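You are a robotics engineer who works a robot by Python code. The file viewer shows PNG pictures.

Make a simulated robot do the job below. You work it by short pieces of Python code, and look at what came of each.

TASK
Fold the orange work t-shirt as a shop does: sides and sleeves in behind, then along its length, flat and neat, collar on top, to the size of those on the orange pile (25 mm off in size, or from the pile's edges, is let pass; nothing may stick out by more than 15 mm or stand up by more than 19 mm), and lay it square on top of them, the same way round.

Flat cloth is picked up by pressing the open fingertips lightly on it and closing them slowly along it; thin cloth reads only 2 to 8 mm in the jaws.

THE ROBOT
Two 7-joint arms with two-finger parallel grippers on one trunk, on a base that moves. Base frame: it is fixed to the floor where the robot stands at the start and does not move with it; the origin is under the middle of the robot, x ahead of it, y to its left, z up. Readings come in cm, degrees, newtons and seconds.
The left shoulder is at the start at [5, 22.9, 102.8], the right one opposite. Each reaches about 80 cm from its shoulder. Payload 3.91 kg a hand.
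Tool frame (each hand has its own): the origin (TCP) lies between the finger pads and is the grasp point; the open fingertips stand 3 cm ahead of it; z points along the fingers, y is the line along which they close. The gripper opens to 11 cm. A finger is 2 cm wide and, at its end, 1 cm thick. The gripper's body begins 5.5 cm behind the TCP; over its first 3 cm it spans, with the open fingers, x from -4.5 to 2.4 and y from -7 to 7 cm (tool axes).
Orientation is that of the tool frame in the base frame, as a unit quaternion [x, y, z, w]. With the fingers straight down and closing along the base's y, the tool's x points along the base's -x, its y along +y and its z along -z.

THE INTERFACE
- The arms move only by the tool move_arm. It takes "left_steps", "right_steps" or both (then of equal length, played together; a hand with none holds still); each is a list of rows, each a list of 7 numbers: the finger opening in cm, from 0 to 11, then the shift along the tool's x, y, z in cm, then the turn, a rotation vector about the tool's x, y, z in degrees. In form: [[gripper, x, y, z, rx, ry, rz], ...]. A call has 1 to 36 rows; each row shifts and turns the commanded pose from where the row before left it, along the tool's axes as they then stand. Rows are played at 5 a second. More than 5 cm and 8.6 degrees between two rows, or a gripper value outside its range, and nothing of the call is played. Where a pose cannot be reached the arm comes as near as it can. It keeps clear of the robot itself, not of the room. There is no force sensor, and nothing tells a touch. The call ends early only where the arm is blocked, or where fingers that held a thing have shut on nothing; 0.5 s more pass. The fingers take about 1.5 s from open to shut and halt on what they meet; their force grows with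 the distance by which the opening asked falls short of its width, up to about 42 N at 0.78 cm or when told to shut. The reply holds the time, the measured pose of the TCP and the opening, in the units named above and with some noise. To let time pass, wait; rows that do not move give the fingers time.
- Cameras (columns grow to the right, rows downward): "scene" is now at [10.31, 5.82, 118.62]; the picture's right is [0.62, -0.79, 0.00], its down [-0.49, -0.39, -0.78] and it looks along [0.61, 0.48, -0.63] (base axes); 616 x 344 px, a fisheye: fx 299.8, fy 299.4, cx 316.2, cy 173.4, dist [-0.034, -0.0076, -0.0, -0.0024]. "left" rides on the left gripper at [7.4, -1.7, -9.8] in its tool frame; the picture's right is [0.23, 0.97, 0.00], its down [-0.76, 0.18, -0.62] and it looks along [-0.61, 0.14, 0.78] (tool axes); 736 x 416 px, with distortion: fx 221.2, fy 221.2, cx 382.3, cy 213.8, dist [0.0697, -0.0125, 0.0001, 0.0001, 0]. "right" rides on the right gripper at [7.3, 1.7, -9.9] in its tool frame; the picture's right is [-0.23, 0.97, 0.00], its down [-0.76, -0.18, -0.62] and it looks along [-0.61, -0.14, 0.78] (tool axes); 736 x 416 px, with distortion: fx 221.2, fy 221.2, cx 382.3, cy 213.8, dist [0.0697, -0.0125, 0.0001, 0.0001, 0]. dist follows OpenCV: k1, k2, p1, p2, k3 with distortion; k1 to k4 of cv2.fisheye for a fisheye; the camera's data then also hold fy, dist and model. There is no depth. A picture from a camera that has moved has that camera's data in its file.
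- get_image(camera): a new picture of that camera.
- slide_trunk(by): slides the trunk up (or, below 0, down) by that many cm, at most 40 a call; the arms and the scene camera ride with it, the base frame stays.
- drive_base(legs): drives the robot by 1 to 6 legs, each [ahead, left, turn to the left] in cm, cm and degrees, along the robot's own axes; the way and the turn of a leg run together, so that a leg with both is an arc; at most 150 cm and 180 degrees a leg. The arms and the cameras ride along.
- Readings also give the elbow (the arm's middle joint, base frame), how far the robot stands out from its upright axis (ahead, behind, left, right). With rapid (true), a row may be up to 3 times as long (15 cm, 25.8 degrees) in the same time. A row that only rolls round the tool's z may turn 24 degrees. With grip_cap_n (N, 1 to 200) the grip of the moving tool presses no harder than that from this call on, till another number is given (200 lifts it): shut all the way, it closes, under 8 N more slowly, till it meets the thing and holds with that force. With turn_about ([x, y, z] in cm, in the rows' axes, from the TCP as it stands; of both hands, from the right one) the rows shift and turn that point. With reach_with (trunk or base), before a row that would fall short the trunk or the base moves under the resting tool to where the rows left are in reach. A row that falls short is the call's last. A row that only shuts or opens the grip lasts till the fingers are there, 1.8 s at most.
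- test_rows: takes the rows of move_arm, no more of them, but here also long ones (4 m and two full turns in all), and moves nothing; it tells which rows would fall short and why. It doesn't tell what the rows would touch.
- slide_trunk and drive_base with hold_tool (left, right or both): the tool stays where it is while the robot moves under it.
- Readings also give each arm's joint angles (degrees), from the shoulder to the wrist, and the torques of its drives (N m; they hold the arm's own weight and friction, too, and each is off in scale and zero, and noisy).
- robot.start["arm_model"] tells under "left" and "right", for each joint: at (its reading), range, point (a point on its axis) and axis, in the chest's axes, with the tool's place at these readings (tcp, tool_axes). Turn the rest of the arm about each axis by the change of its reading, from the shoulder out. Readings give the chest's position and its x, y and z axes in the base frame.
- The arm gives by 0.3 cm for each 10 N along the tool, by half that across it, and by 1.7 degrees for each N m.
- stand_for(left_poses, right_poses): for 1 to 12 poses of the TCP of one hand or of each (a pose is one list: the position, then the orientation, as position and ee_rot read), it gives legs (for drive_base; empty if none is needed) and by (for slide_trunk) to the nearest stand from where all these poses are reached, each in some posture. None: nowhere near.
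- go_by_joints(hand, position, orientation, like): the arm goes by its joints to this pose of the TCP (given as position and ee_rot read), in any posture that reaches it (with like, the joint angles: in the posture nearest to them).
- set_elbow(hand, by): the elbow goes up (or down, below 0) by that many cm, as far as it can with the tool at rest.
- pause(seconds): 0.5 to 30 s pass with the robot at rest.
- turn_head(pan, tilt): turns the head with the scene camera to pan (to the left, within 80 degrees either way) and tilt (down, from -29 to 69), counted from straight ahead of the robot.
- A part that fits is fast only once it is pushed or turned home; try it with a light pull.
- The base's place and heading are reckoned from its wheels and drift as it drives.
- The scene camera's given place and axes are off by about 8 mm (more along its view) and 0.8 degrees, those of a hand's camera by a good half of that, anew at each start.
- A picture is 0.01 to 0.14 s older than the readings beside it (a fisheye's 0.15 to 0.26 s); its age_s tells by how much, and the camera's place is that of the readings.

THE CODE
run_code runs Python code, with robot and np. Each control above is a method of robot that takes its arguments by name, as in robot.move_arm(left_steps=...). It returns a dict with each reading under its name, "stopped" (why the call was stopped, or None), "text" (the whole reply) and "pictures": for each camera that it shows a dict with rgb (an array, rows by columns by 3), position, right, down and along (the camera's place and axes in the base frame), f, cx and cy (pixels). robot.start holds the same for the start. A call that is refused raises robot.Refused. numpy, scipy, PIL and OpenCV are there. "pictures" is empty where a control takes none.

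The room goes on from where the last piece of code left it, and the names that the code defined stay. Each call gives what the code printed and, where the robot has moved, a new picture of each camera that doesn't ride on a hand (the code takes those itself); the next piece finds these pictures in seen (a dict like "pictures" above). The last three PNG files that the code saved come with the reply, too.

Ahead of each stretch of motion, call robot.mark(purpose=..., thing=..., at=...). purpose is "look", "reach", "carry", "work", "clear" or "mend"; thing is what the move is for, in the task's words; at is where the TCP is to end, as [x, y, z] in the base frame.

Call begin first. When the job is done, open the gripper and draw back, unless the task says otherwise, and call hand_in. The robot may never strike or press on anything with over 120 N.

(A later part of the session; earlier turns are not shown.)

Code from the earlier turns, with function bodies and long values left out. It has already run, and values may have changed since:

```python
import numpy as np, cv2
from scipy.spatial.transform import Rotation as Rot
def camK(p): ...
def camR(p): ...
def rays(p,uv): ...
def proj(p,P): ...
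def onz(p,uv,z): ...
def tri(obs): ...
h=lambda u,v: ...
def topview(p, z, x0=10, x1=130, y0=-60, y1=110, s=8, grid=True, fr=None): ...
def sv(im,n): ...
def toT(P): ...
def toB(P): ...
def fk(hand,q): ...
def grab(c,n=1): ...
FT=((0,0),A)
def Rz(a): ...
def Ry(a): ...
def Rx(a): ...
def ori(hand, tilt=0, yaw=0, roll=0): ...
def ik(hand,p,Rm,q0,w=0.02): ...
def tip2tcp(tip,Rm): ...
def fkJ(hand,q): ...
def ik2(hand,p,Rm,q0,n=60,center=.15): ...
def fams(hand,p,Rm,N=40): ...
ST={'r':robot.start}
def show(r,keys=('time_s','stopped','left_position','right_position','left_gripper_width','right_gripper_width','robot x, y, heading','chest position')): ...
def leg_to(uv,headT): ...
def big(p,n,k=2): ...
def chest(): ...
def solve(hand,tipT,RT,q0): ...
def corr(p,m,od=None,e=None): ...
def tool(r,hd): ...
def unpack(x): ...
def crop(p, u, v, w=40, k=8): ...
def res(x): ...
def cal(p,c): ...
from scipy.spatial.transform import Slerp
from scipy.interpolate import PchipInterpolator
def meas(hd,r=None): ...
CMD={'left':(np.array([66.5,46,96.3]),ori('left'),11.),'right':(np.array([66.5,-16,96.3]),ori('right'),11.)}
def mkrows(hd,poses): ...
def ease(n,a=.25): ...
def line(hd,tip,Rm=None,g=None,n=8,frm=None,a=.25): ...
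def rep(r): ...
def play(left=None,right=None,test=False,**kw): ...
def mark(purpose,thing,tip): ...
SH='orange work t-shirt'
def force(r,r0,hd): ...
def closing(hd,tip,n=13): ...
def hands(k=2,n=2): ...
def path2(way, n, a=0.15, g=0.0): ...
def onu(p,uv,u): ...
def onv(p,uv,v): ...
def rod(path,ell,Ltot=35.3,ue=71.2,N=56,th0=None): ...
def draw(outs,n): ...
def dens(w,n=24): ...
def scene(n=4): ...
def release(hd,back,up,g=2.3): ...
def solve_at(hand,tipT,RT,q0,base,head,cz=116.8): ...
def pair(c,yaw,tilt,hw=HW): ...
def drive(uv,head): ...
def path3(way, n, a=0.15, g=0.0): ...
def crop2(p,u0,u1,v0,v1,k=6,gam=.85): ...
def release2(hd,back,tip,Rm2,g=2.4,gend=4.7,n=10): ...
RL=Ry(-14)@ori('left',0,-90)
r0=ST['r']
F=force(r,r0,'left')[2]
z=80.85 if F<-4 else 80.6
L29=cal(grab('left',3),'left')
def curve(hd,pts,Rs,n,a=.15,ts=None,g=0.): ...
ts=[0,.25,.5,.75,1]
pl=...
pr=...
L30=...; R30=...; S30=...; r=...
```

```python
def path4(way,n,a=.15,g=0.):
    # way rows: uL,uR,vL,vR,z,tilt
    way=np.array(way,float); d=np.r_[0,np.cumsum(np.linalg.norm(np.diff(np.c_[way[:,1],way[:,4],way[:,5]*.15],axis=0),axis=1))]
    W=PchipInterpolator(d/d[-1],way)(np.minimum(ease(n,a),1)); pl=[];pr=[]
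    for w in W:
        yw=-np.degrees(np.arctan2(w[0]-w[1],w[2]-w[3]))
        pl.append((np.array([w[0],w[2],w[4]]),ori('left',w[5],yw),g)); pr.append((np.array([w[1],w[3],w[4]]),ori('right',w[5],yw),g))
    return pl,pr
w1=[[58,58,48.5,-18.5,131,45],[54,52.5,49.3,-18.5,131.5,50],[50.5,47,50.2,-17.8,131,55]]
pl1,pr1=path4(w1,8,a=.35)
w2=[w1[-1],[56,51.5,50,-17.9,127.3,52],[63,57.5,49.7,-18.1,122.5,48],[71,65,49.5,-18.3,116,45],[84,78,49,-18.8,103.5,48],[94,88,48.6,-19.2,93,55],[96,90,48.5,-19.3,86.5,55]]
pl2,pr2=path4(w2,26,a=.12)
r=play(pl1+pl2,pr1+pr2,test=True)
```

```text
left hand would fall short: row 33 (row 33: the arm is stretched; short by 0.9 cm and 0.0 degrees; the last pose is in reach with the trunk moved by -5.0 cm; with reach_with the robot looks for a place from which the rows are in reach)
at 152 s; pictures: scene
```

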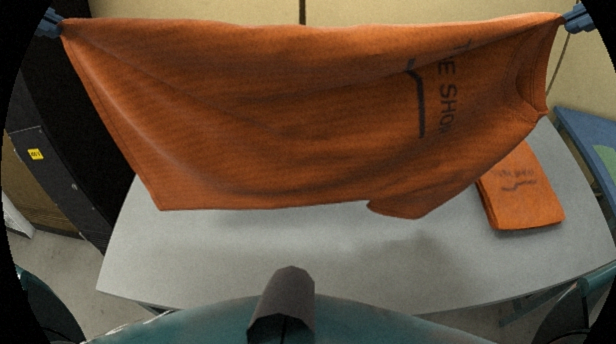

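```python
w2=[w1[-1],[56,51.5,50,-17.9,127.3,52],[63,57.5,49.7,-18.1,122.5,48],[71,65,49.5,-18.3,116,45],[84,78,49,-18.8,103.8,48],[93,87,48.6,-19.2,95,55]]
pl2,pr2=path4(w2,24,a=.12)
mark('mend',SH,pl2[-1][0]); r=play(pl1+pl2,pr1+pr2); L31,R31=hands(); S31=scene(6); sv(topview(S31,80.3,42,100,-30,60,s=14,fr=FT),'s')
```

```text
t 158.7 stopped None chest z 121.13
  left tip [93.06 48.58 94.87] err [ 0.06 -0.02 -0.13] rot [ 0.2 -0.  -0.2] g 0.36 q [85, 36, -111, 52, 74, -16, -57] tq [18.33, -0.08, 5.12, -2.63, -0.05, 0.65, -0.06]
  right tip [ 87.29 -18.96  94.97] err [ 0.29  0.24 -0.03] rot [ 0.1 -0.   0.6] g 0.25 q [84, 49, -106, 77, 33, -33, -16] tq [13.37, 1.26, 6.13, -1.0, -0.68, -0.06, 0.1]
at 159 s; pictures: scene, l.png, r.png, s.png
```

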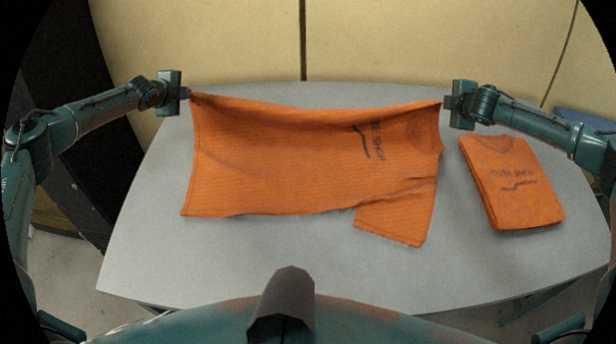

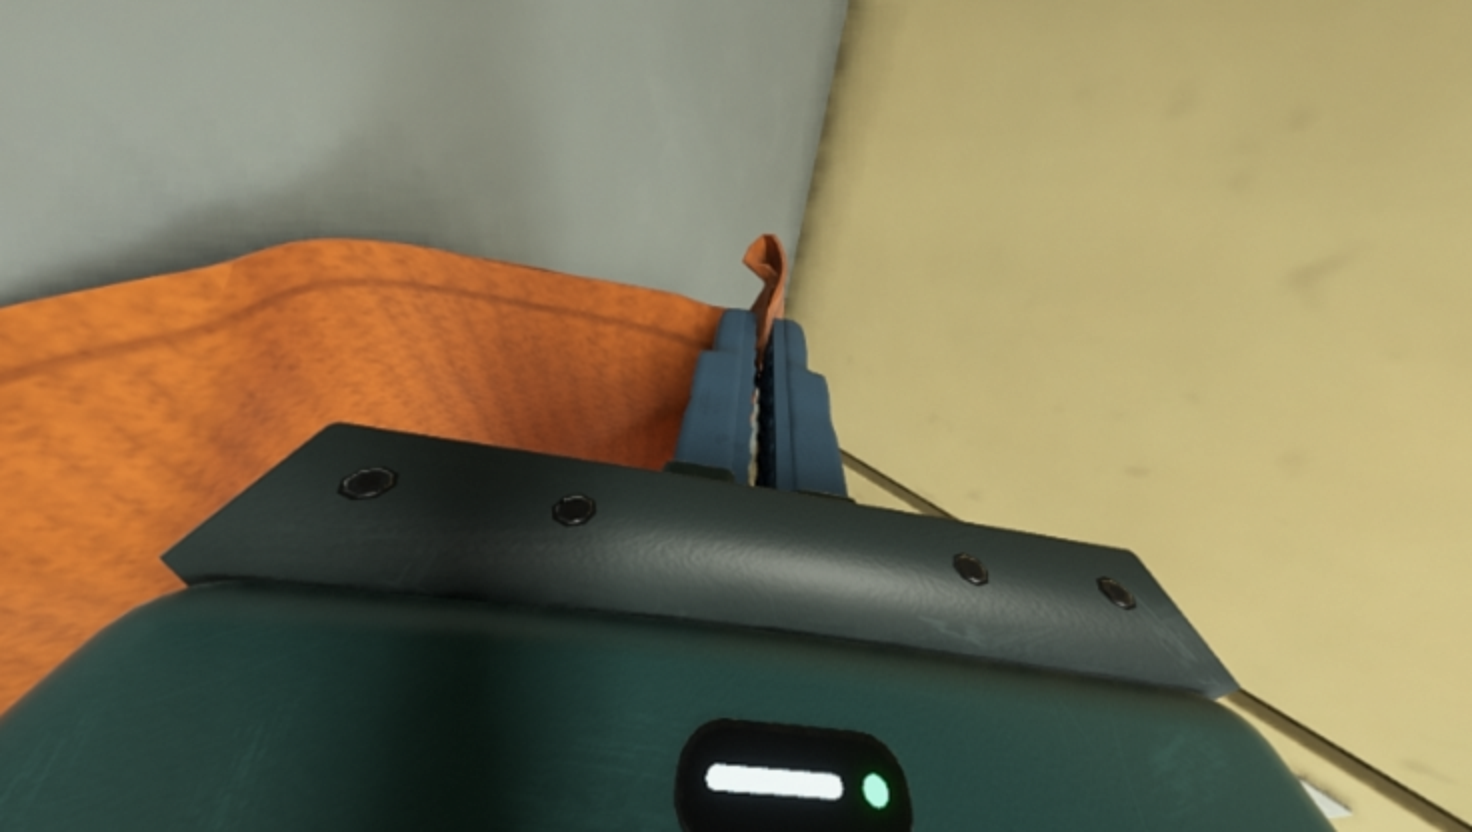

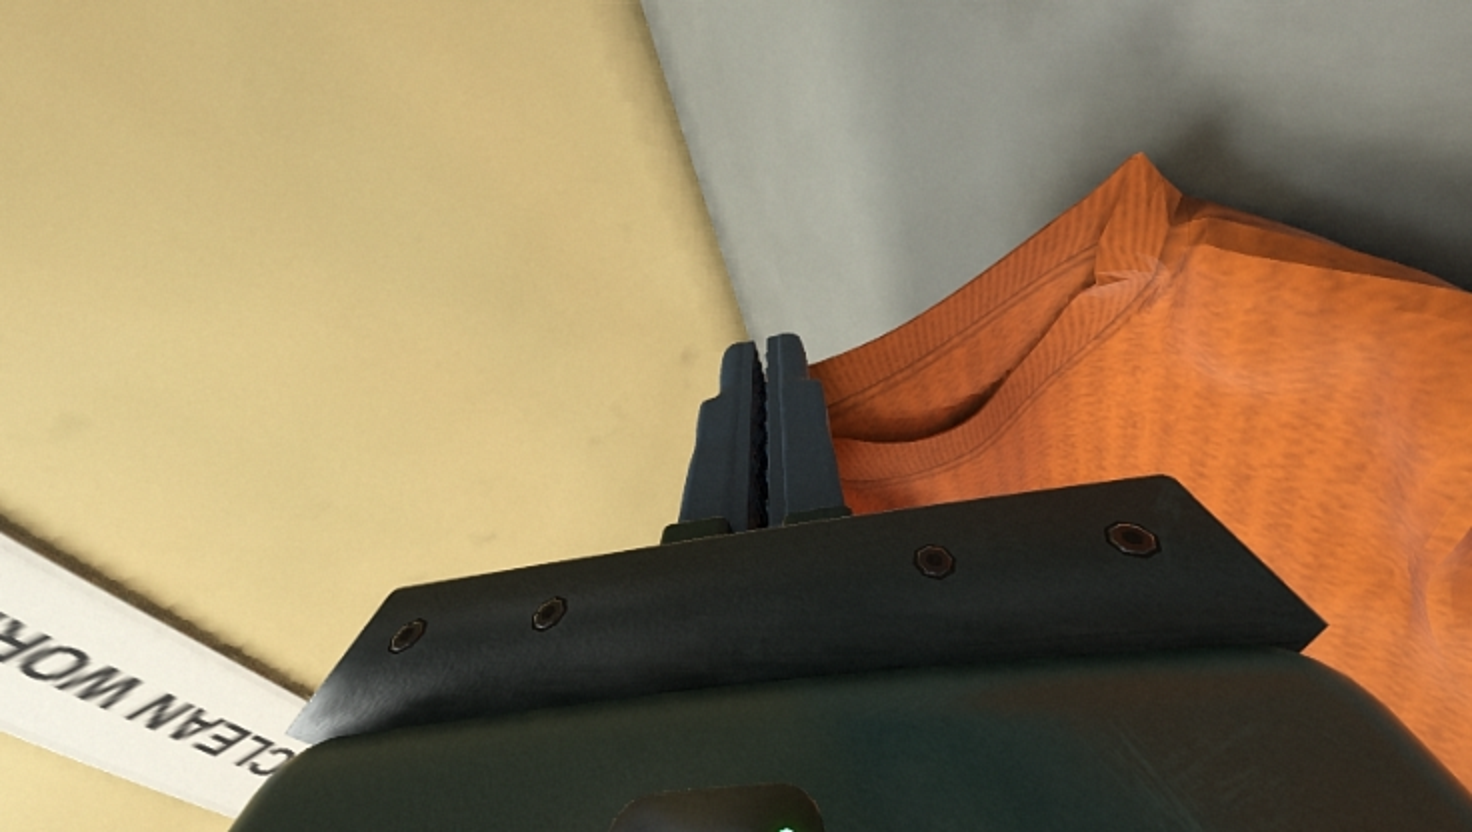

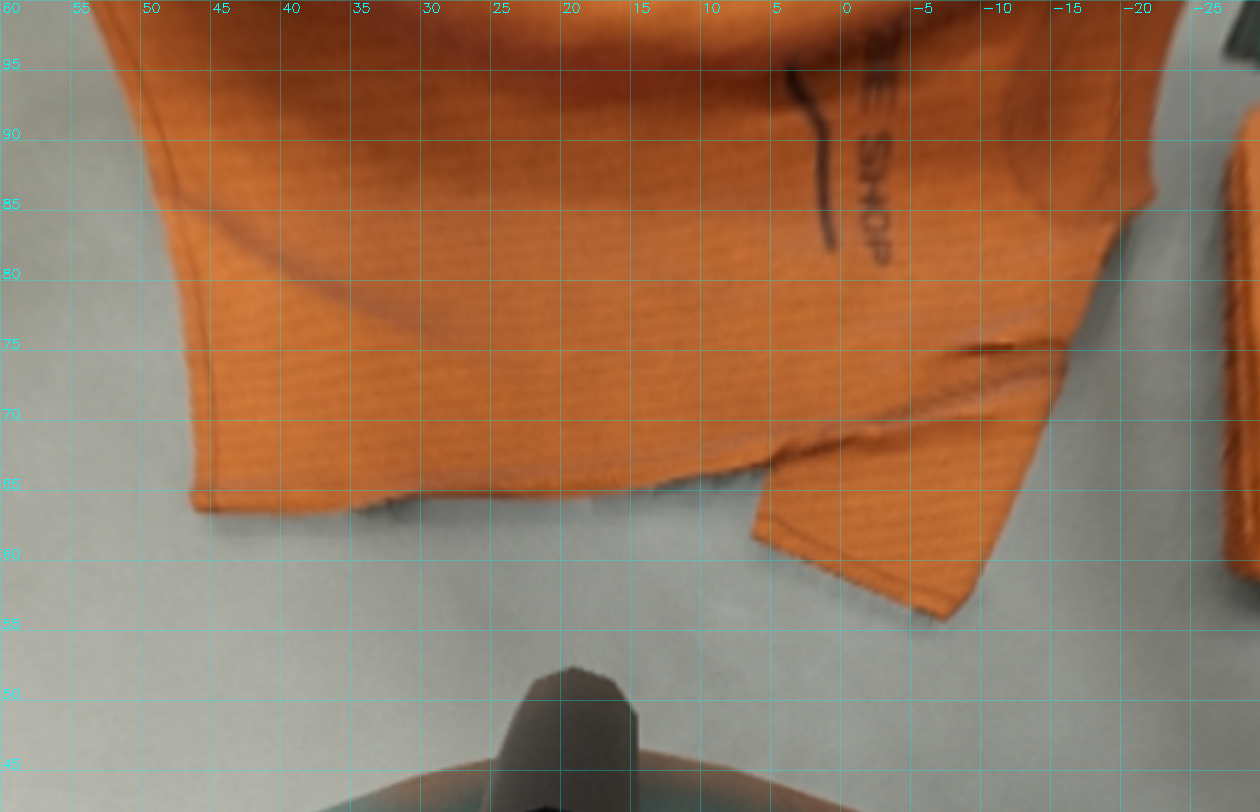

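```python
def trunk(by):
    r=robot.slide_trunk(by=by); ST['r']=r
    for hd in CMD: t,Rm,g=CMD[hd]; CMD[hd]=(t+[0,0,by],Rm,g)
    rep(r)
mark('mend',SH,[96,-19.3,85])
r=robot.slide_trunk(by=-10,hold_tool='both'); ST['r']=r; rep(r)
w=[[93,87,48.6,-19.2,95,55],[97.5,92.5,48.5,-19.3,89.5,57],[99.5,96,48.5,-19.3,85.5,57]]
pl,pr=path4(w,8,a=.25)
def rel3(hd,last,back,tip,Rm2,n=10):
    t,Rm,_=last; b=np.array(back,float)
    out=[(t,Rm,1.5),(t+b*.15+[0,0,.1],Rm,2.6),(t+b*.5+[0,0,.5],Rm,3),(t+b+[0,0,2],Rm,3.4)]
    return out+line(hd,tip,Rm2,4.8,n=n,frm=out[-1],a=.25)
pl=pl+rel3('left',pl[-1],[-1.5,4,0],[75,47,93],ori('left',0,4),n=12); pr=pr+rel3('right',pr[-1],[-1.5,-3,1.5],[78,-17,93],ori('right',0,4),n=12)
r=play(pl,pr,test=True)
if 'every row' in r['text']:
    r=play(pl,pr); L32,R32=hands(n=3); S32=scene(8); sv(topview(S32,80.3,48,112,-30,60,s=14,fr=FT),'s')
```

```text
t 161.5 stopped None chest z 111.13
  left tip [93.05 48.55 94.91] err [ 0.05 -0.05 -0.09] rot [ 0.3  0.1 -0.1] g 0.36 q [96, 40, -109, 60, 80, -26, -63] tq [17.46, -1.26, 5.88, -2.44, -0.25, 0.91, 0.03]
  right tip [ 87.32 -19.04  94.98] err [ 0.32  0.16 -0.02] rot [-0.1 -0.3  0.3] g 0.25 q [96, 52, -106, 83, 48, -40, -28] tq [12.94, -0.54, 6.2, -1.38, -0.71, 0.26, 0.11]
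left hand would fall short: row 7, 10 (row 7: the arm is stretched; short by 1.3 cm and 0.0 degrees; another posture of the arm reaches the last pose; with reach_with the robot looks for a place from which the rows are in reach)
at 162 s; pictures: scene
```

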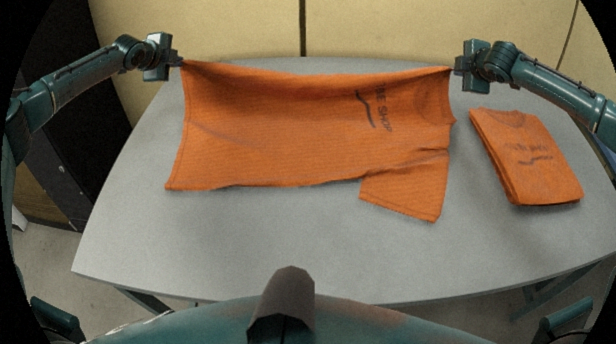

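```python
w=[[93,87,48.6,-19.2,95,55],[95.7,92,48.5,-19.3,89.5,57],[96.7,95.5,48.5,-19.3,85.5,57]]
pl,pr=path4(w,8,a=.25)
pl=pl+rel3('left',pl[-1],[-1.5,3.5,0],[75,47,93],ori('left',0,4),n=12); pr=pr+rel3('right',pr[-1],[-1.5,-3,1.5],[78,-17,93],ori('right',0,4),n=12)
r=play(pl,pr,test=True)
if 'every row' in r['text']:
    r=play(pl,pr); L32,R32=hands(n=3); S32=scene(8); sv(topview(S32,80.3,48,112,-30,60,s=14,fr=FT),'s')
```

```text
every row is in reach
t 167.3 stopped None chest z 111.14
  left tip [75.06 47.03 92.84] err [ 0.06  0.03 -0.16] rot [ 0.2 -0.3 -0.4] g 4.86 q [105, 38, -111, 63, 105, -85, -65] tq [16.17, -2.55, 5.02, -2.61, 0.07, 0.02, -0.05]
  right tip [ 78.25 -16.88  92.92] err [ 0.25  0.12 -0.08] rot [-0.1 -0.5  0.4] g 4.73 q [102, 33, -108, 51, 105, -87, -79] tq [15.26, -0.82, 4.16, -1.98, -0.13, -0.16, 0.11]
at 167 s; pictures: scene, l.png, r.png, s.png
```

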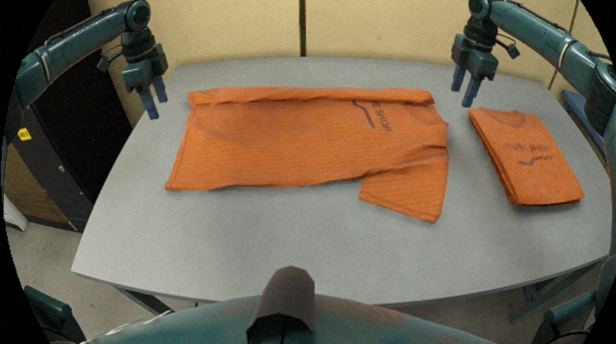

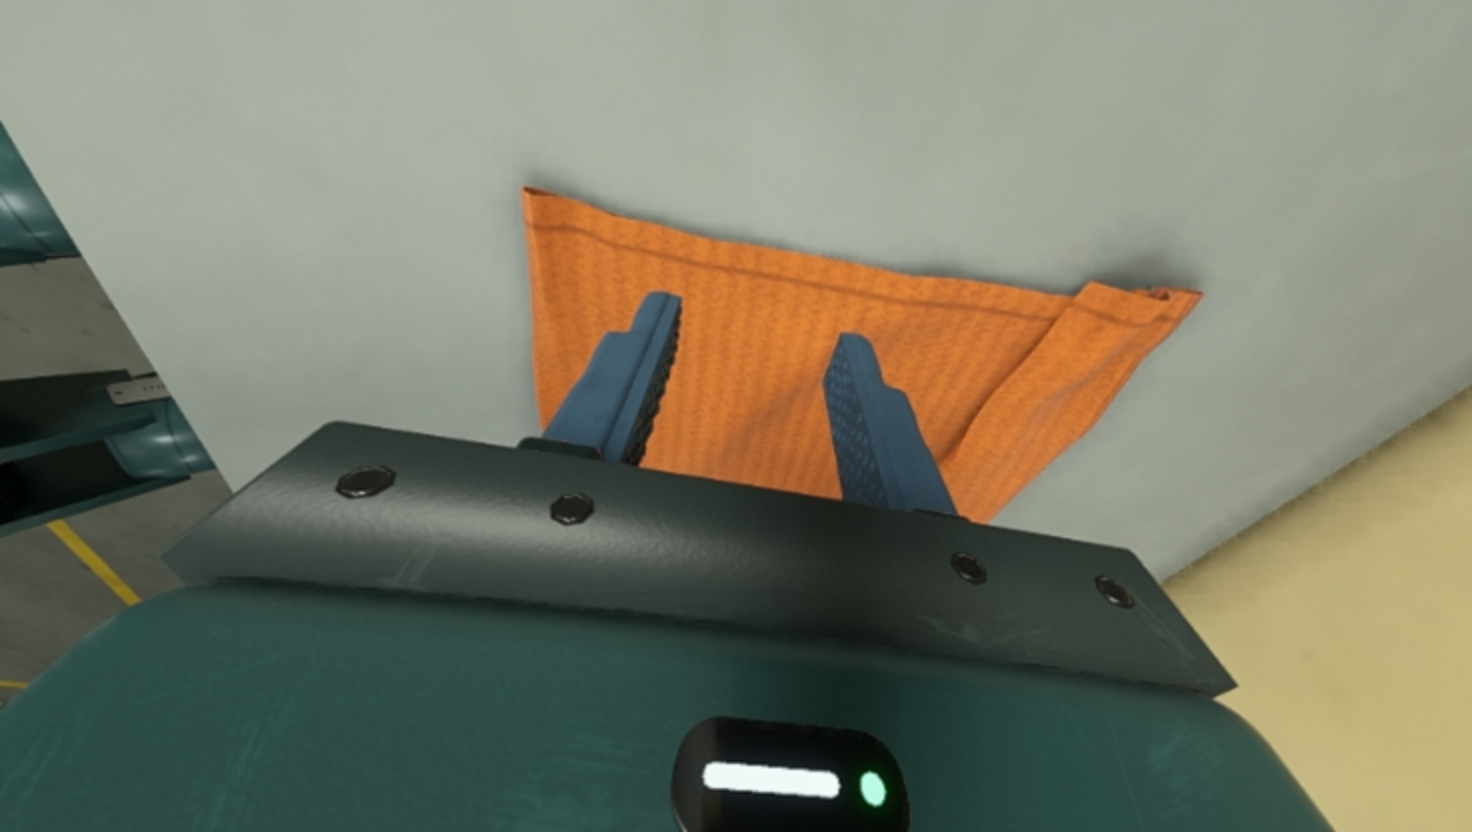

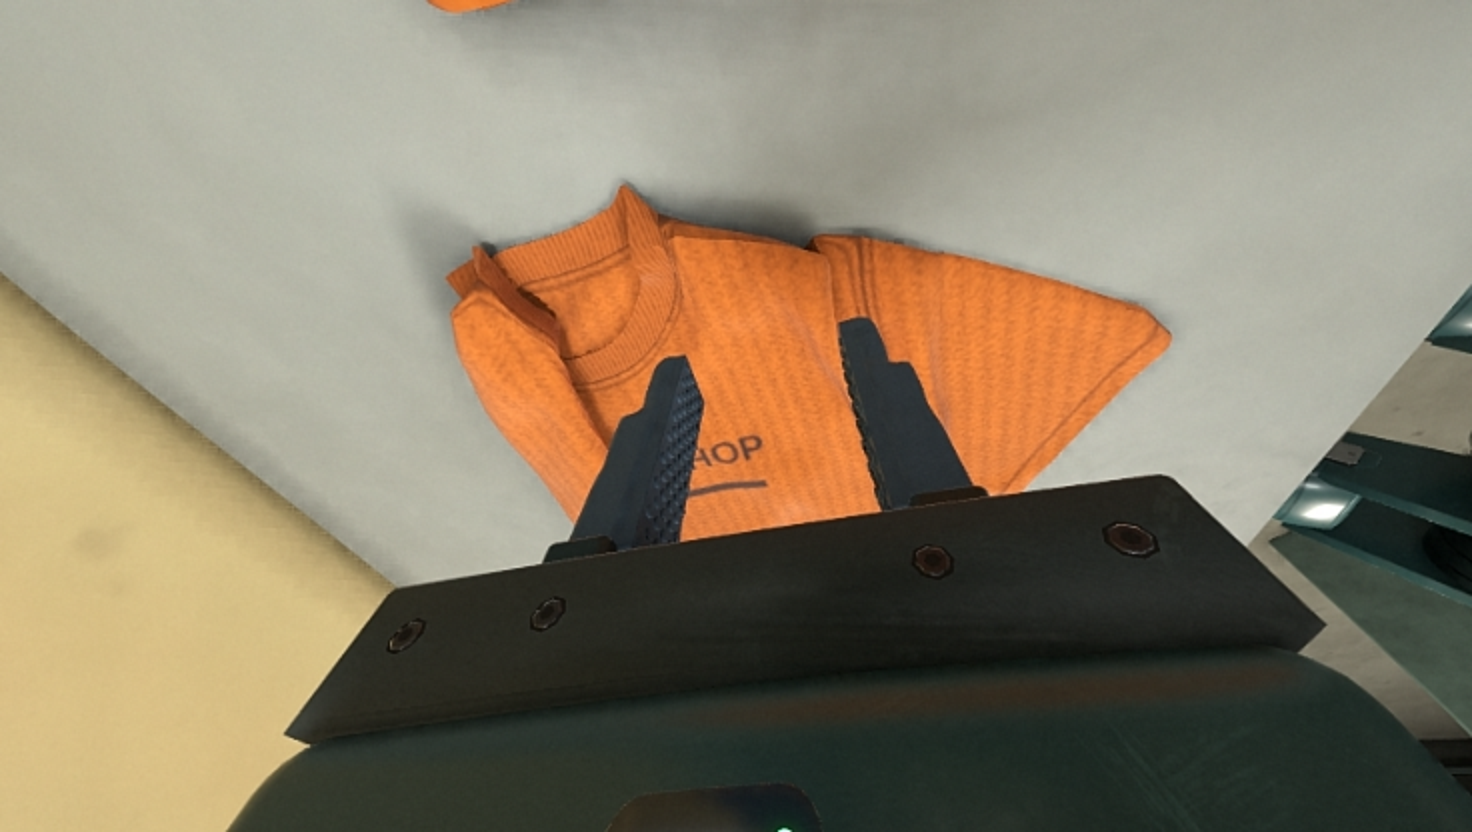

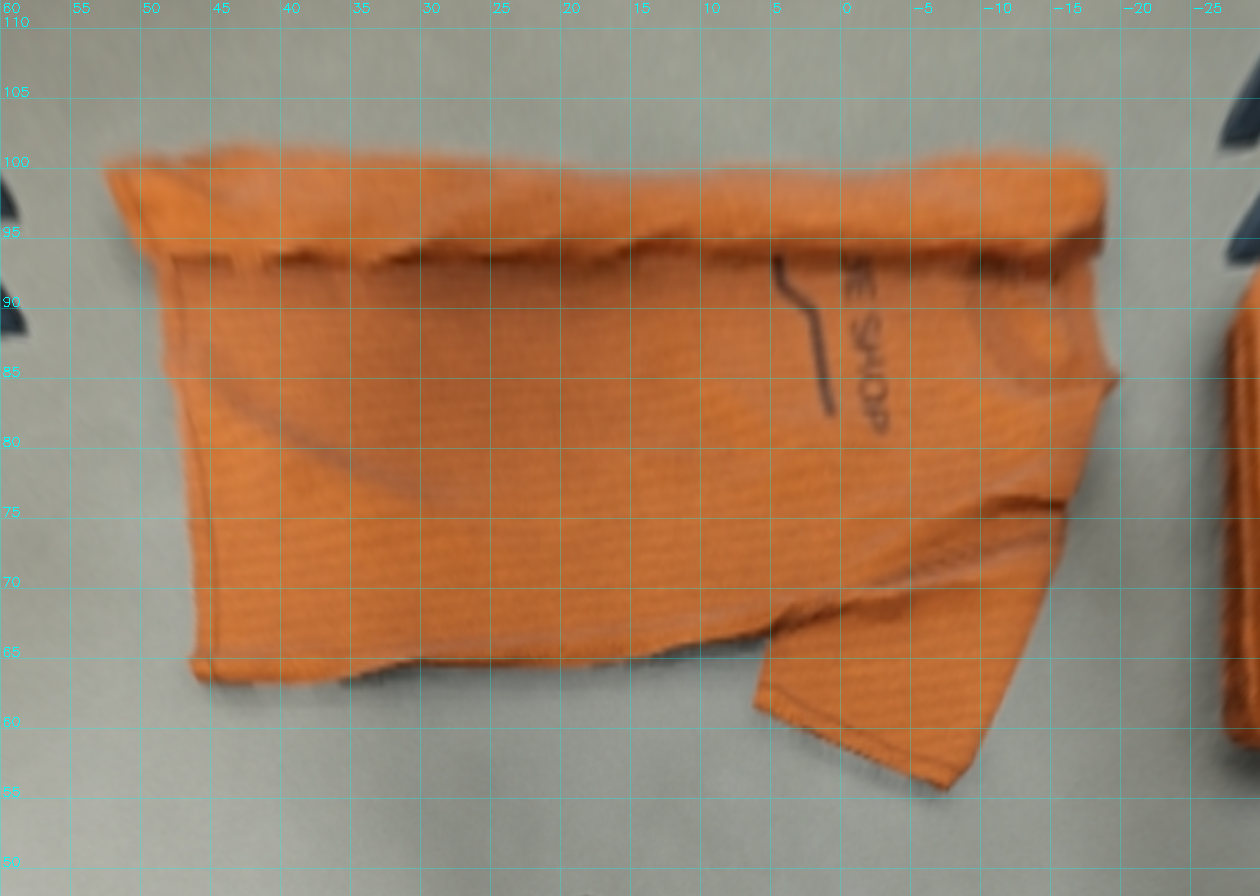

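```python
import inspect
S=scene(4); L,R=hands(2,3)
sv(topview(S,80.4,40,125,-60,70,s=9,fr=FT),'t')
```

```text
at 167 s; pictures: l.png, r.png, t.png
```

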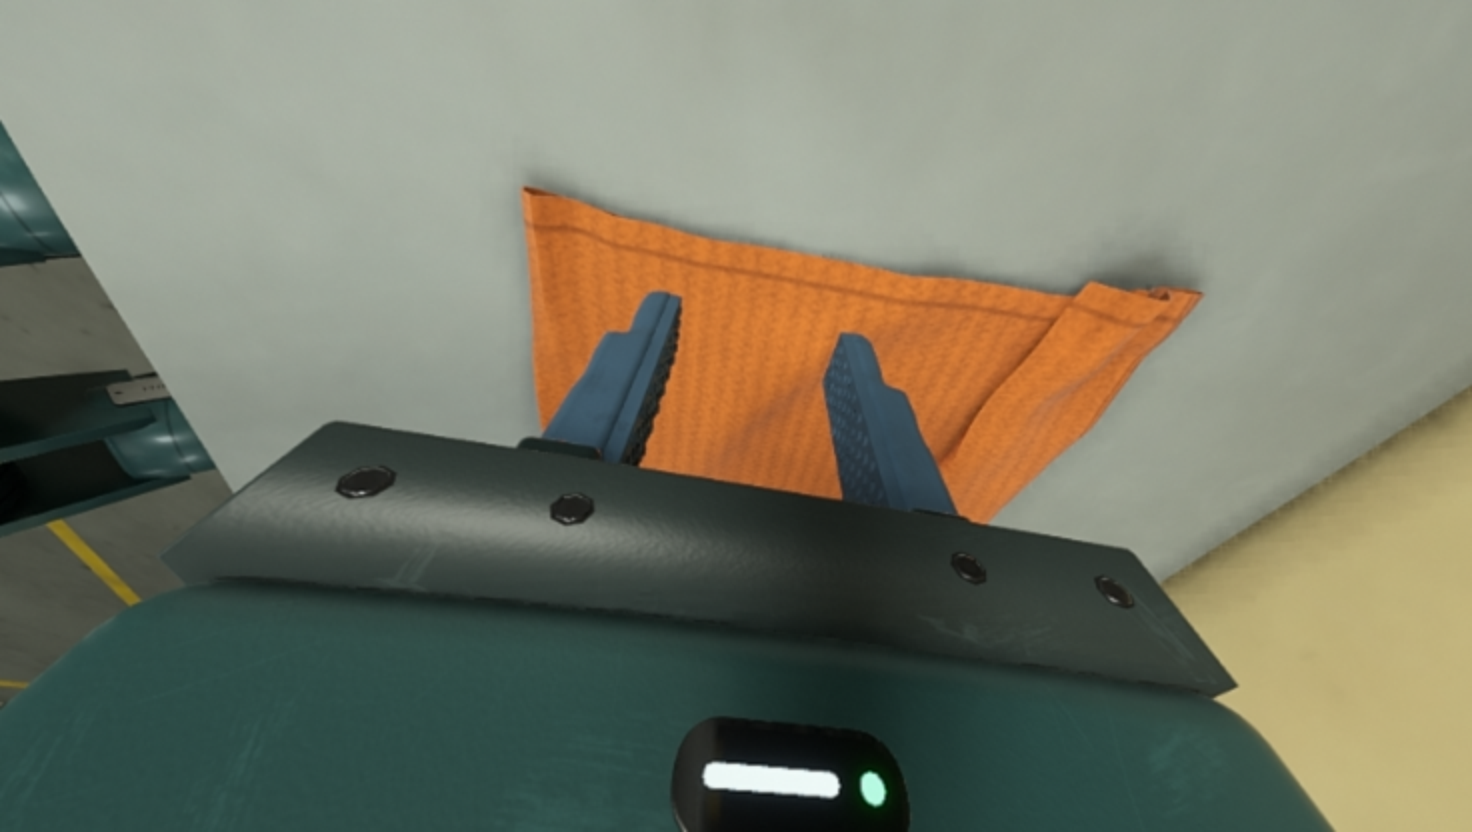

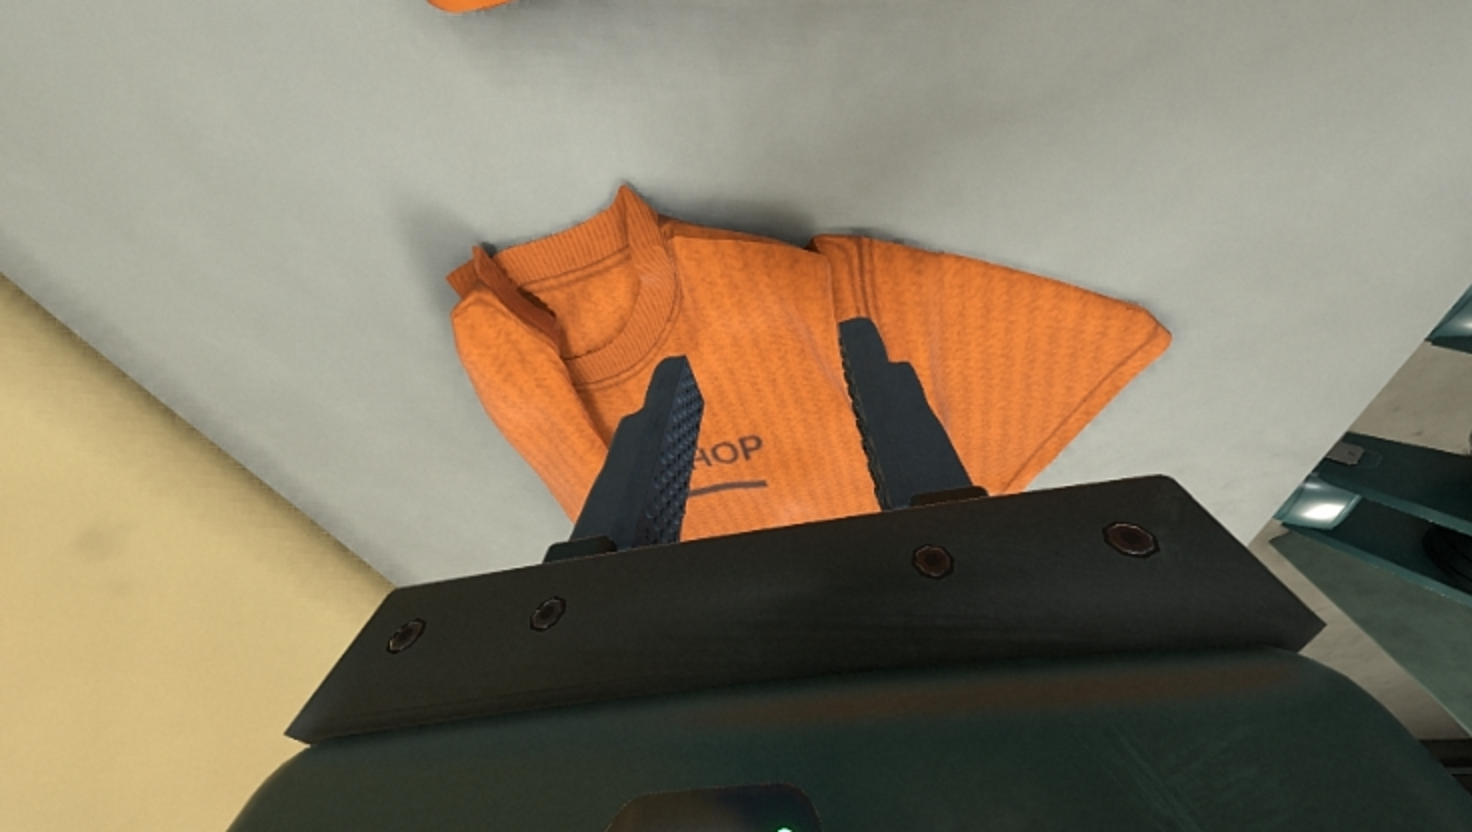

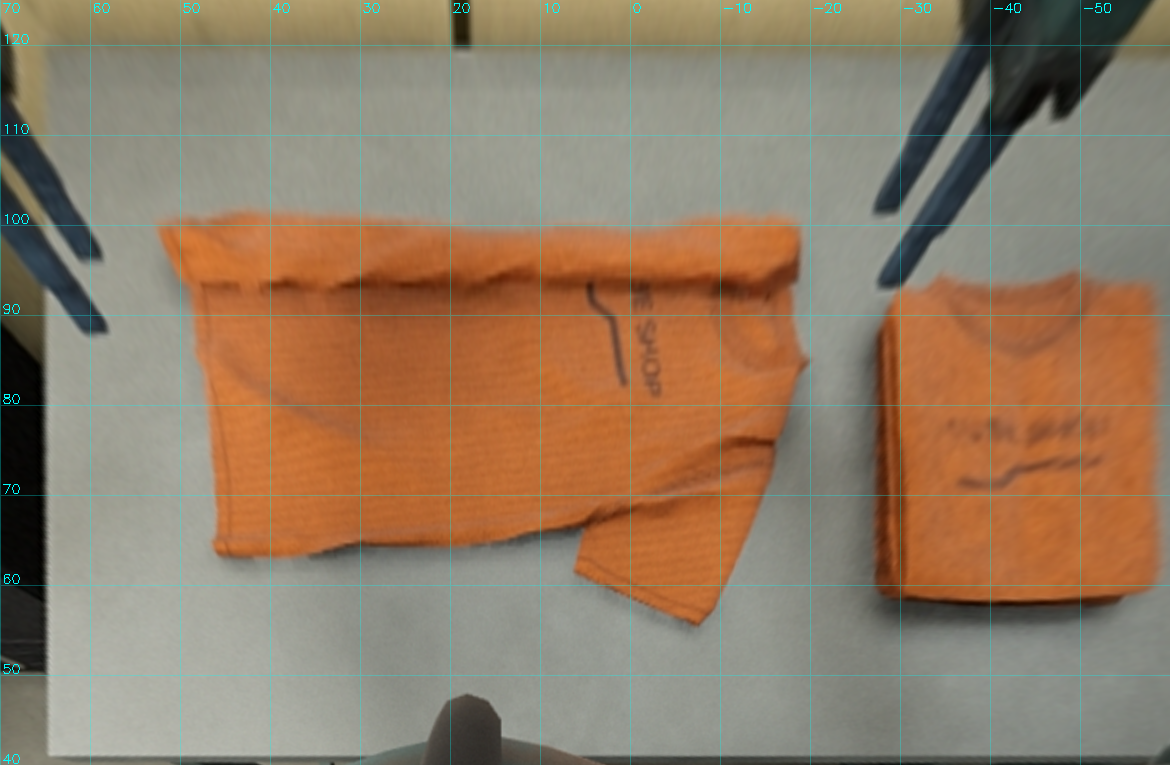

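```python
big(S,'s',2)
sv(crop2(R,560,960,150,400,k=7),'r')
sv(topview(L,80.5,55,105,25,60,s=20,fr=FT),'l')
for nm,p in [('corner',(527,190)),('e1',(620,216)),('e2',(712,238)),('e3',(810,255)),('e4',(910,273)),('e5',(1000,286))]:
    print(nm,toT(onz(L,[h(*p)],80.5)[0]))
for nm,p in [('ctip',(625,183)),('neck',(662,215)),('sh1',(740,229)),('sh2',(810,248)),('pl',(815,236)),('seam',(862,238)),('tip',(1150,310)),('tip2',(1170,338))]:
    print(nm,toT(onz(R,[h(*p)],80.5)[0]),toT(onz(R,[h(*p)],82)[0]))
```

```text
corner [63.64 45.52 80.5 ]
e1 [68.04 45.7  80.5 ]
e2 [72.77 46.04 80.5 ]
e3 [78.09 46.7  80.5 ]
e4 [83.81 47.32 80.5 ]
e5 [89.04 48.   80.5 ]
ctip [ 84.71 -20.81  80.5 ] [ 84.25 -21.01  82.  ]
neck [ 83.35 -19.19  80.5 ] [ 82.97 -19.49  82.  ]
sh1 [ 79.5  -17.98  80.5 ] [ 79.36 -18.35  82.  ]
sh2 [ 75.95 -16.48  80.5 ] [ 76.02 -16.94  82.  ]
pl [ 75.64 -17.04  80.5 ] [ 75.73 -17.47  82.  ]
seam [ 73.19 -16.55  80.5 ] [ 73.43 -17.01  82.  ]
tip [57.16 -9.85 80.5 ] [ 58.37 -10.71  82.  ]
tip2 [55.39 -7.79 80.5 ] [56.7  -8.77 82.  ]
at 167 s; pictures: s.png, r.png, l.png
```

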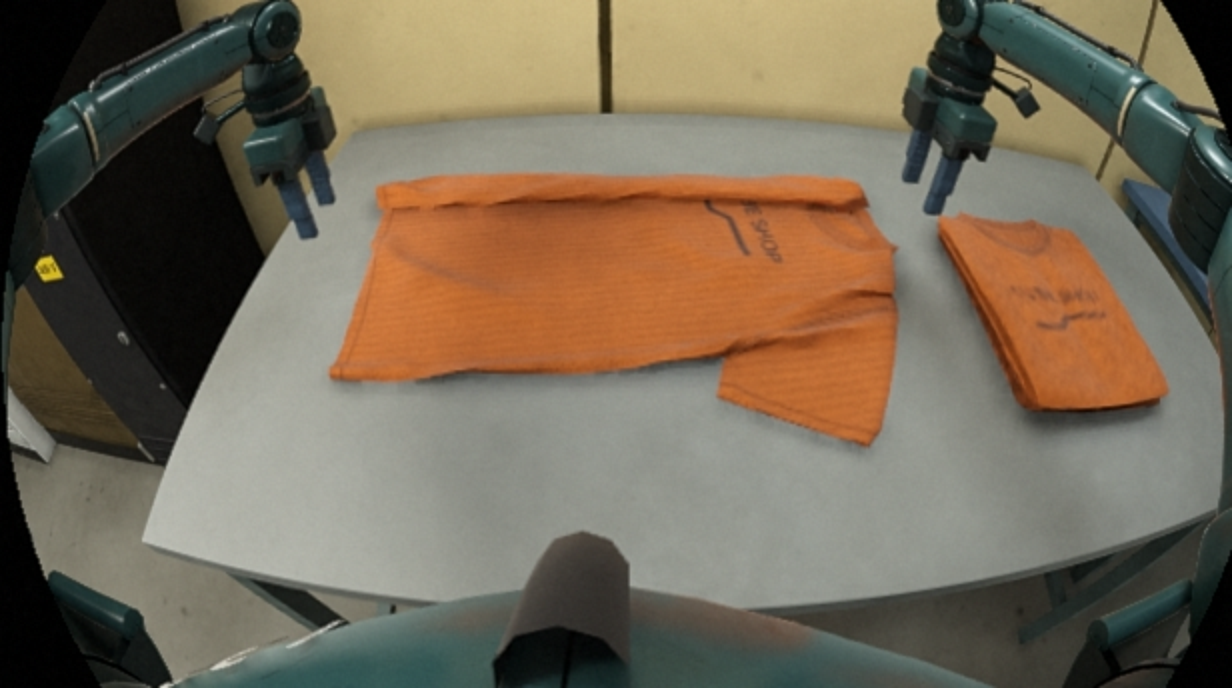

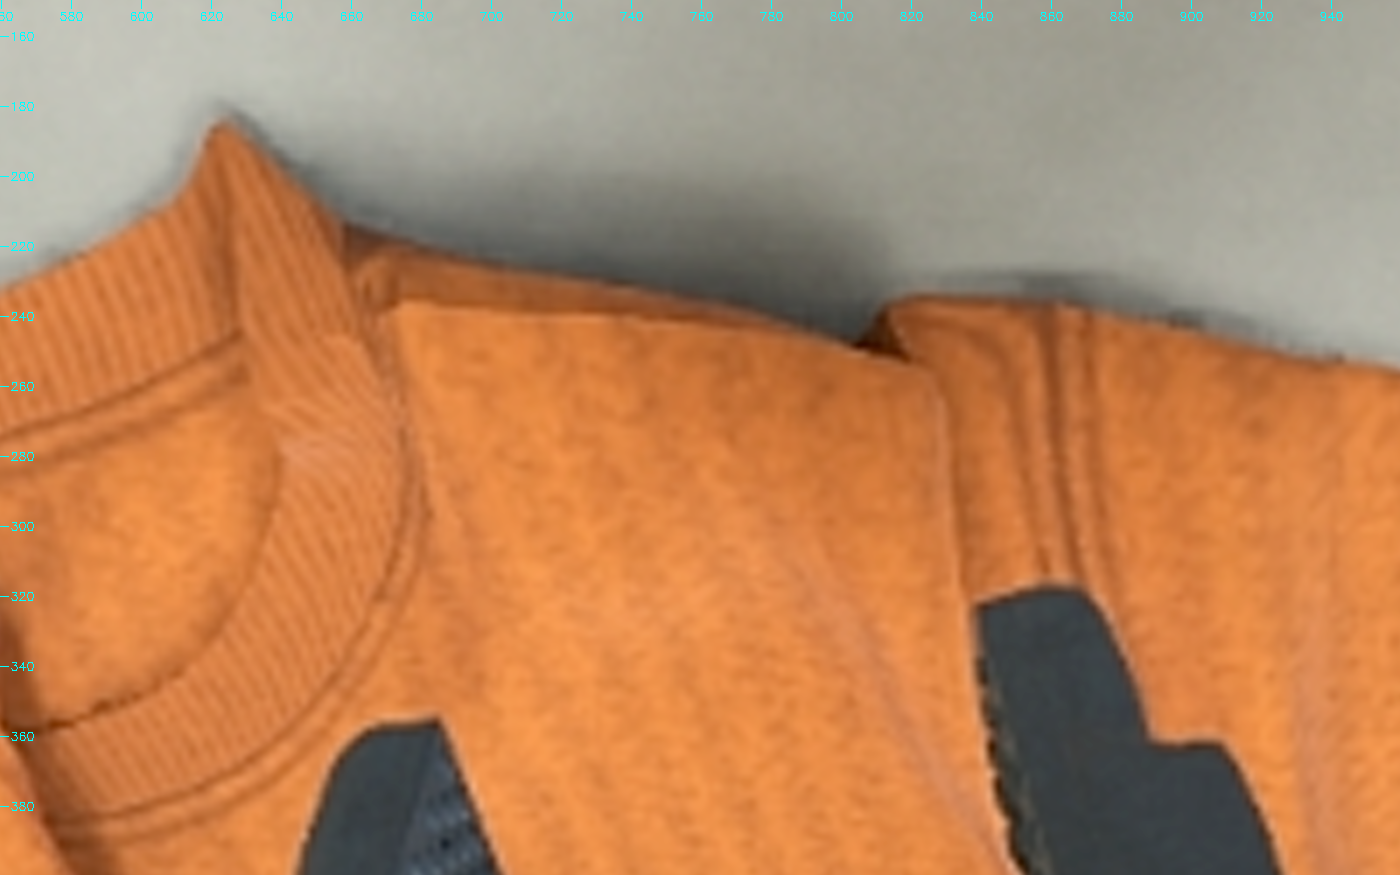

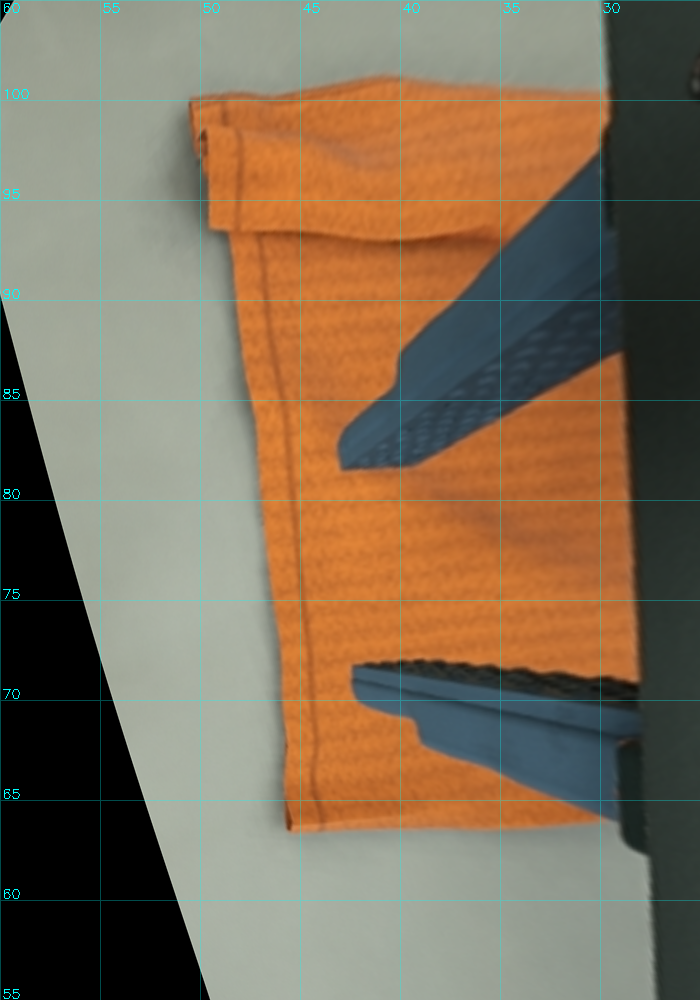

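```python
S=scene(8)
sv(crop2(S,700,940,160,460,k=8),'s')
sv(topview(R,81.2,50,105,-28,5,s=20,fr=FT),'r')
sv(topview(S,81.2,50,105,-28,12,s=20,fr=FT),'t')
```

```text
at 167 s; pictures: s.png, r.png, t.png
```

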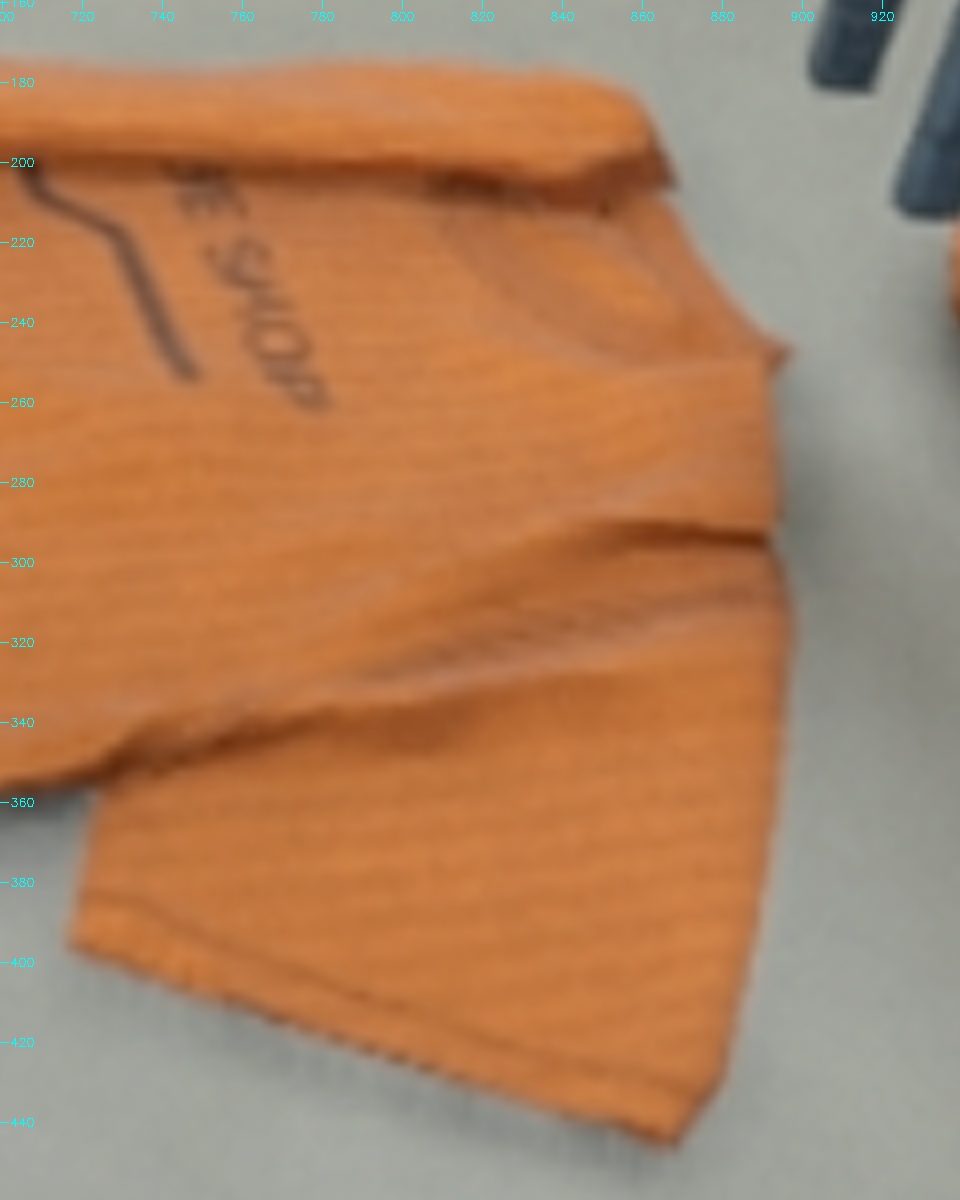

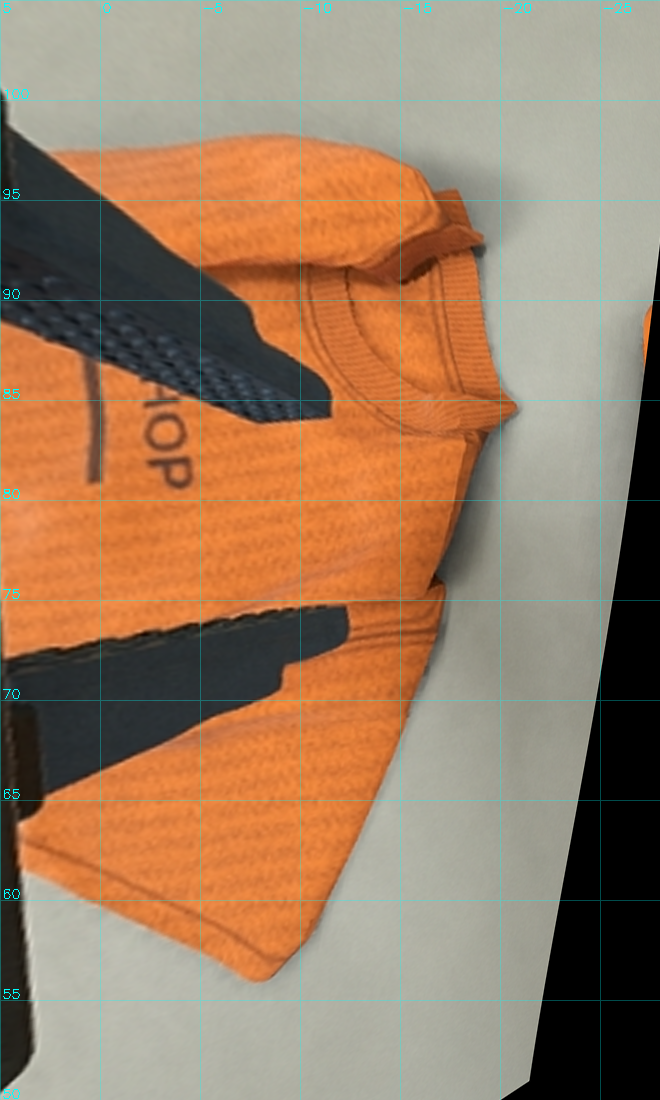

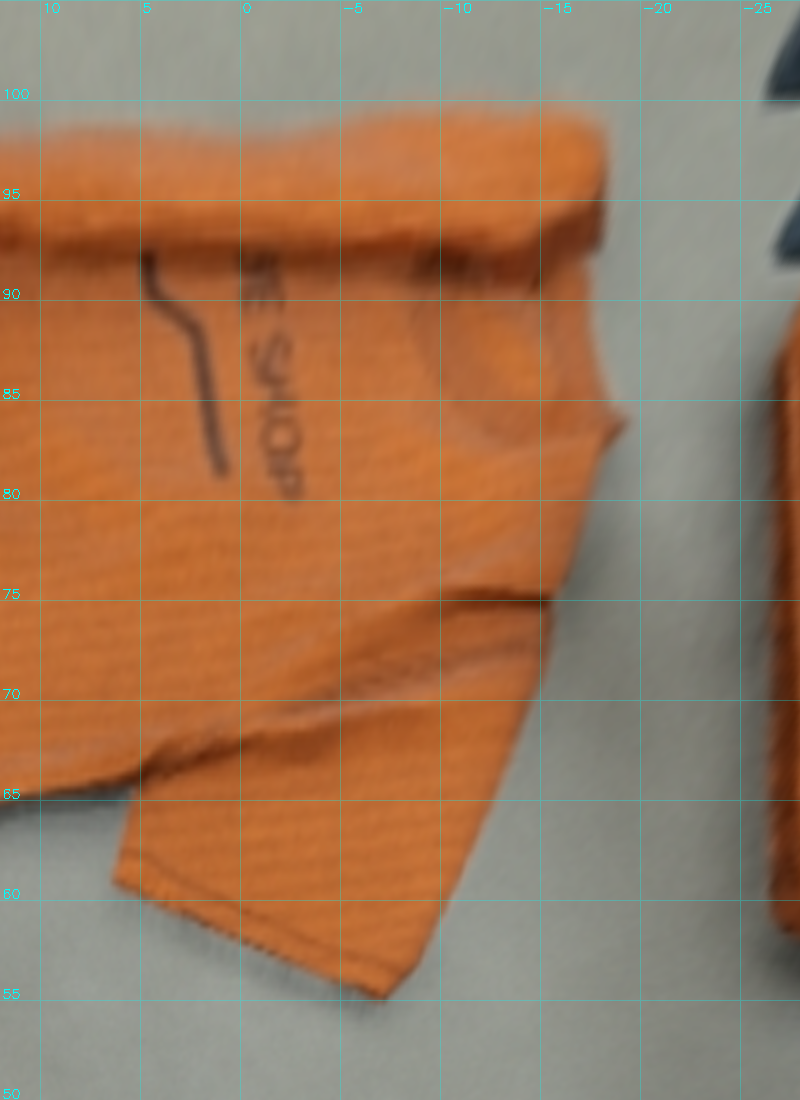

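```python
for nm,a,b in [('ctip',(898,247),(624,184)),('neck',(891,251),(668,228)),('pleat',(892,291),(824,257)),('tip',(869,446),(1170,340)),('P',(782,262),(762,440)),('logo',(749,254),(766,483))]:
    X,e=tri([(S,h(*a)),(R,h(*b))]); print(nm,toT(X),e)
X,e=tri([(S,h(331,376)),(L,h(527,190))]); print(toT(X),e)
```

```text
ctip [ 85.12 -20.51  79.99] [0.26, 0.26]
neck [ 83.27 -18.5   80.8 ] [0.16, 0.16]
pleat [ 75.42 -15.94  81.16] [0.21, 0.21]
tip [55.38 -7.64 80.53] [0.03, 0.03]
P [80.66 -3.41 80.53] [0.12, 0.12]
logo [81.02  0.55 81.19] [0.24, 0.24]
[63.57 45.6  80.51] [0.11, 0.11]
at 167 s; pictures: none, as the robot has not moved
```

```python
pics={k:v for k,v in globals().items() if isinstance(v,dict) and 'rgb' in v}
print(list(pics))
import os; print(os.listdir('.'))
```

```text
['S', 'L', 'R', 'S1', 'L1', 'R1', 'pb', 'S2', 'L2', 'R2', 'S2c', 'R1c', 'S1c', 'S0c', 'R2c', 'L3', 'R3', 'pa', 'L4', 'R4', 'S4', 'L5', 'R5', 'S5', 'L6', 'R6', 'S6', 'L7', 'R7', 'S7', 'L8', 'R8', 'S8', 'L9', 'R9', 'S9', 'L10', 'R10', 'S10', 'L11', 'R11', 'S11', 'L12', 'R12', 'L13', 'R13', 'L14', 'R14', 'S14', 'L15', 'R15', 'S15', 'L16', 'R16', 'S16', 'L17', 'R17', 'S17', 'L18', 'R18', 'S18', 'L19', 'R19', 'S19', 'S20', 'L21', 'R21', 'S21', 'L22', 'R22', 'S22', 'L23', 'R23', 'S23', 'L24', 'R24', 'S24', 'R25', 'R26', 'L27', 'R27', 'S27', 'L28', 'R28', 'S28', 'L29', 'L30', 'R30', 'S30', 'L31', 'R31', 'S31', 'L32', 'R32', 'S32']
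['l1.png', 'now.json', '.link', 'left0.png', 'r1.png', 'r.png', 't.png', '.new', 'pile.png', 'a.png', '.mark', 'c.png', 's.png', '.shown', 'z3.png', 'z1.png', 'rod.png', 'top_left.png', 'right0.png', 'l.png', 'scene0.png', 't2.png', 'sh.png', 'printed.txt', 'top_right.png', 'pics', 'z2.png', 't1.png', 'top_scene.png', 'f.png', 'b.png']
at 167 s; pictures: none, as the robot has not moved
```

```python
def sheet(names,cols,w=616):
    ims=[]
    for n in names:
        im=globals()[n]['rgb']; im=cv2.resize(im,(w,int(w*344/616)),interpolation=cv2.INTER_AREA).copy(); cv2.putText(im,n,(5,18),0,.6,(255,255,0),2); ims.append(im)
    while len(ims)%cols: ims.append(np.zeros_like(ims[0]))
    return np.vstack([np.hstack(ims[i:i+cols]) for i in range(0,len(ims),cols)])
sv(sheet(['S6','S7','S8','S9','S10','S11','S14','S15','S16'],3),'a')
sv(sheet(['S17','S18','S19','S20','S21','S22','S23','S24','S27'],3),'b')
sv(sheet(['L17','R17','L18','R18','L19','R19','L21','R21','L22','R22'],2,736),'c')
```

```text
at 167 s; pictures: a.png, b.png
```

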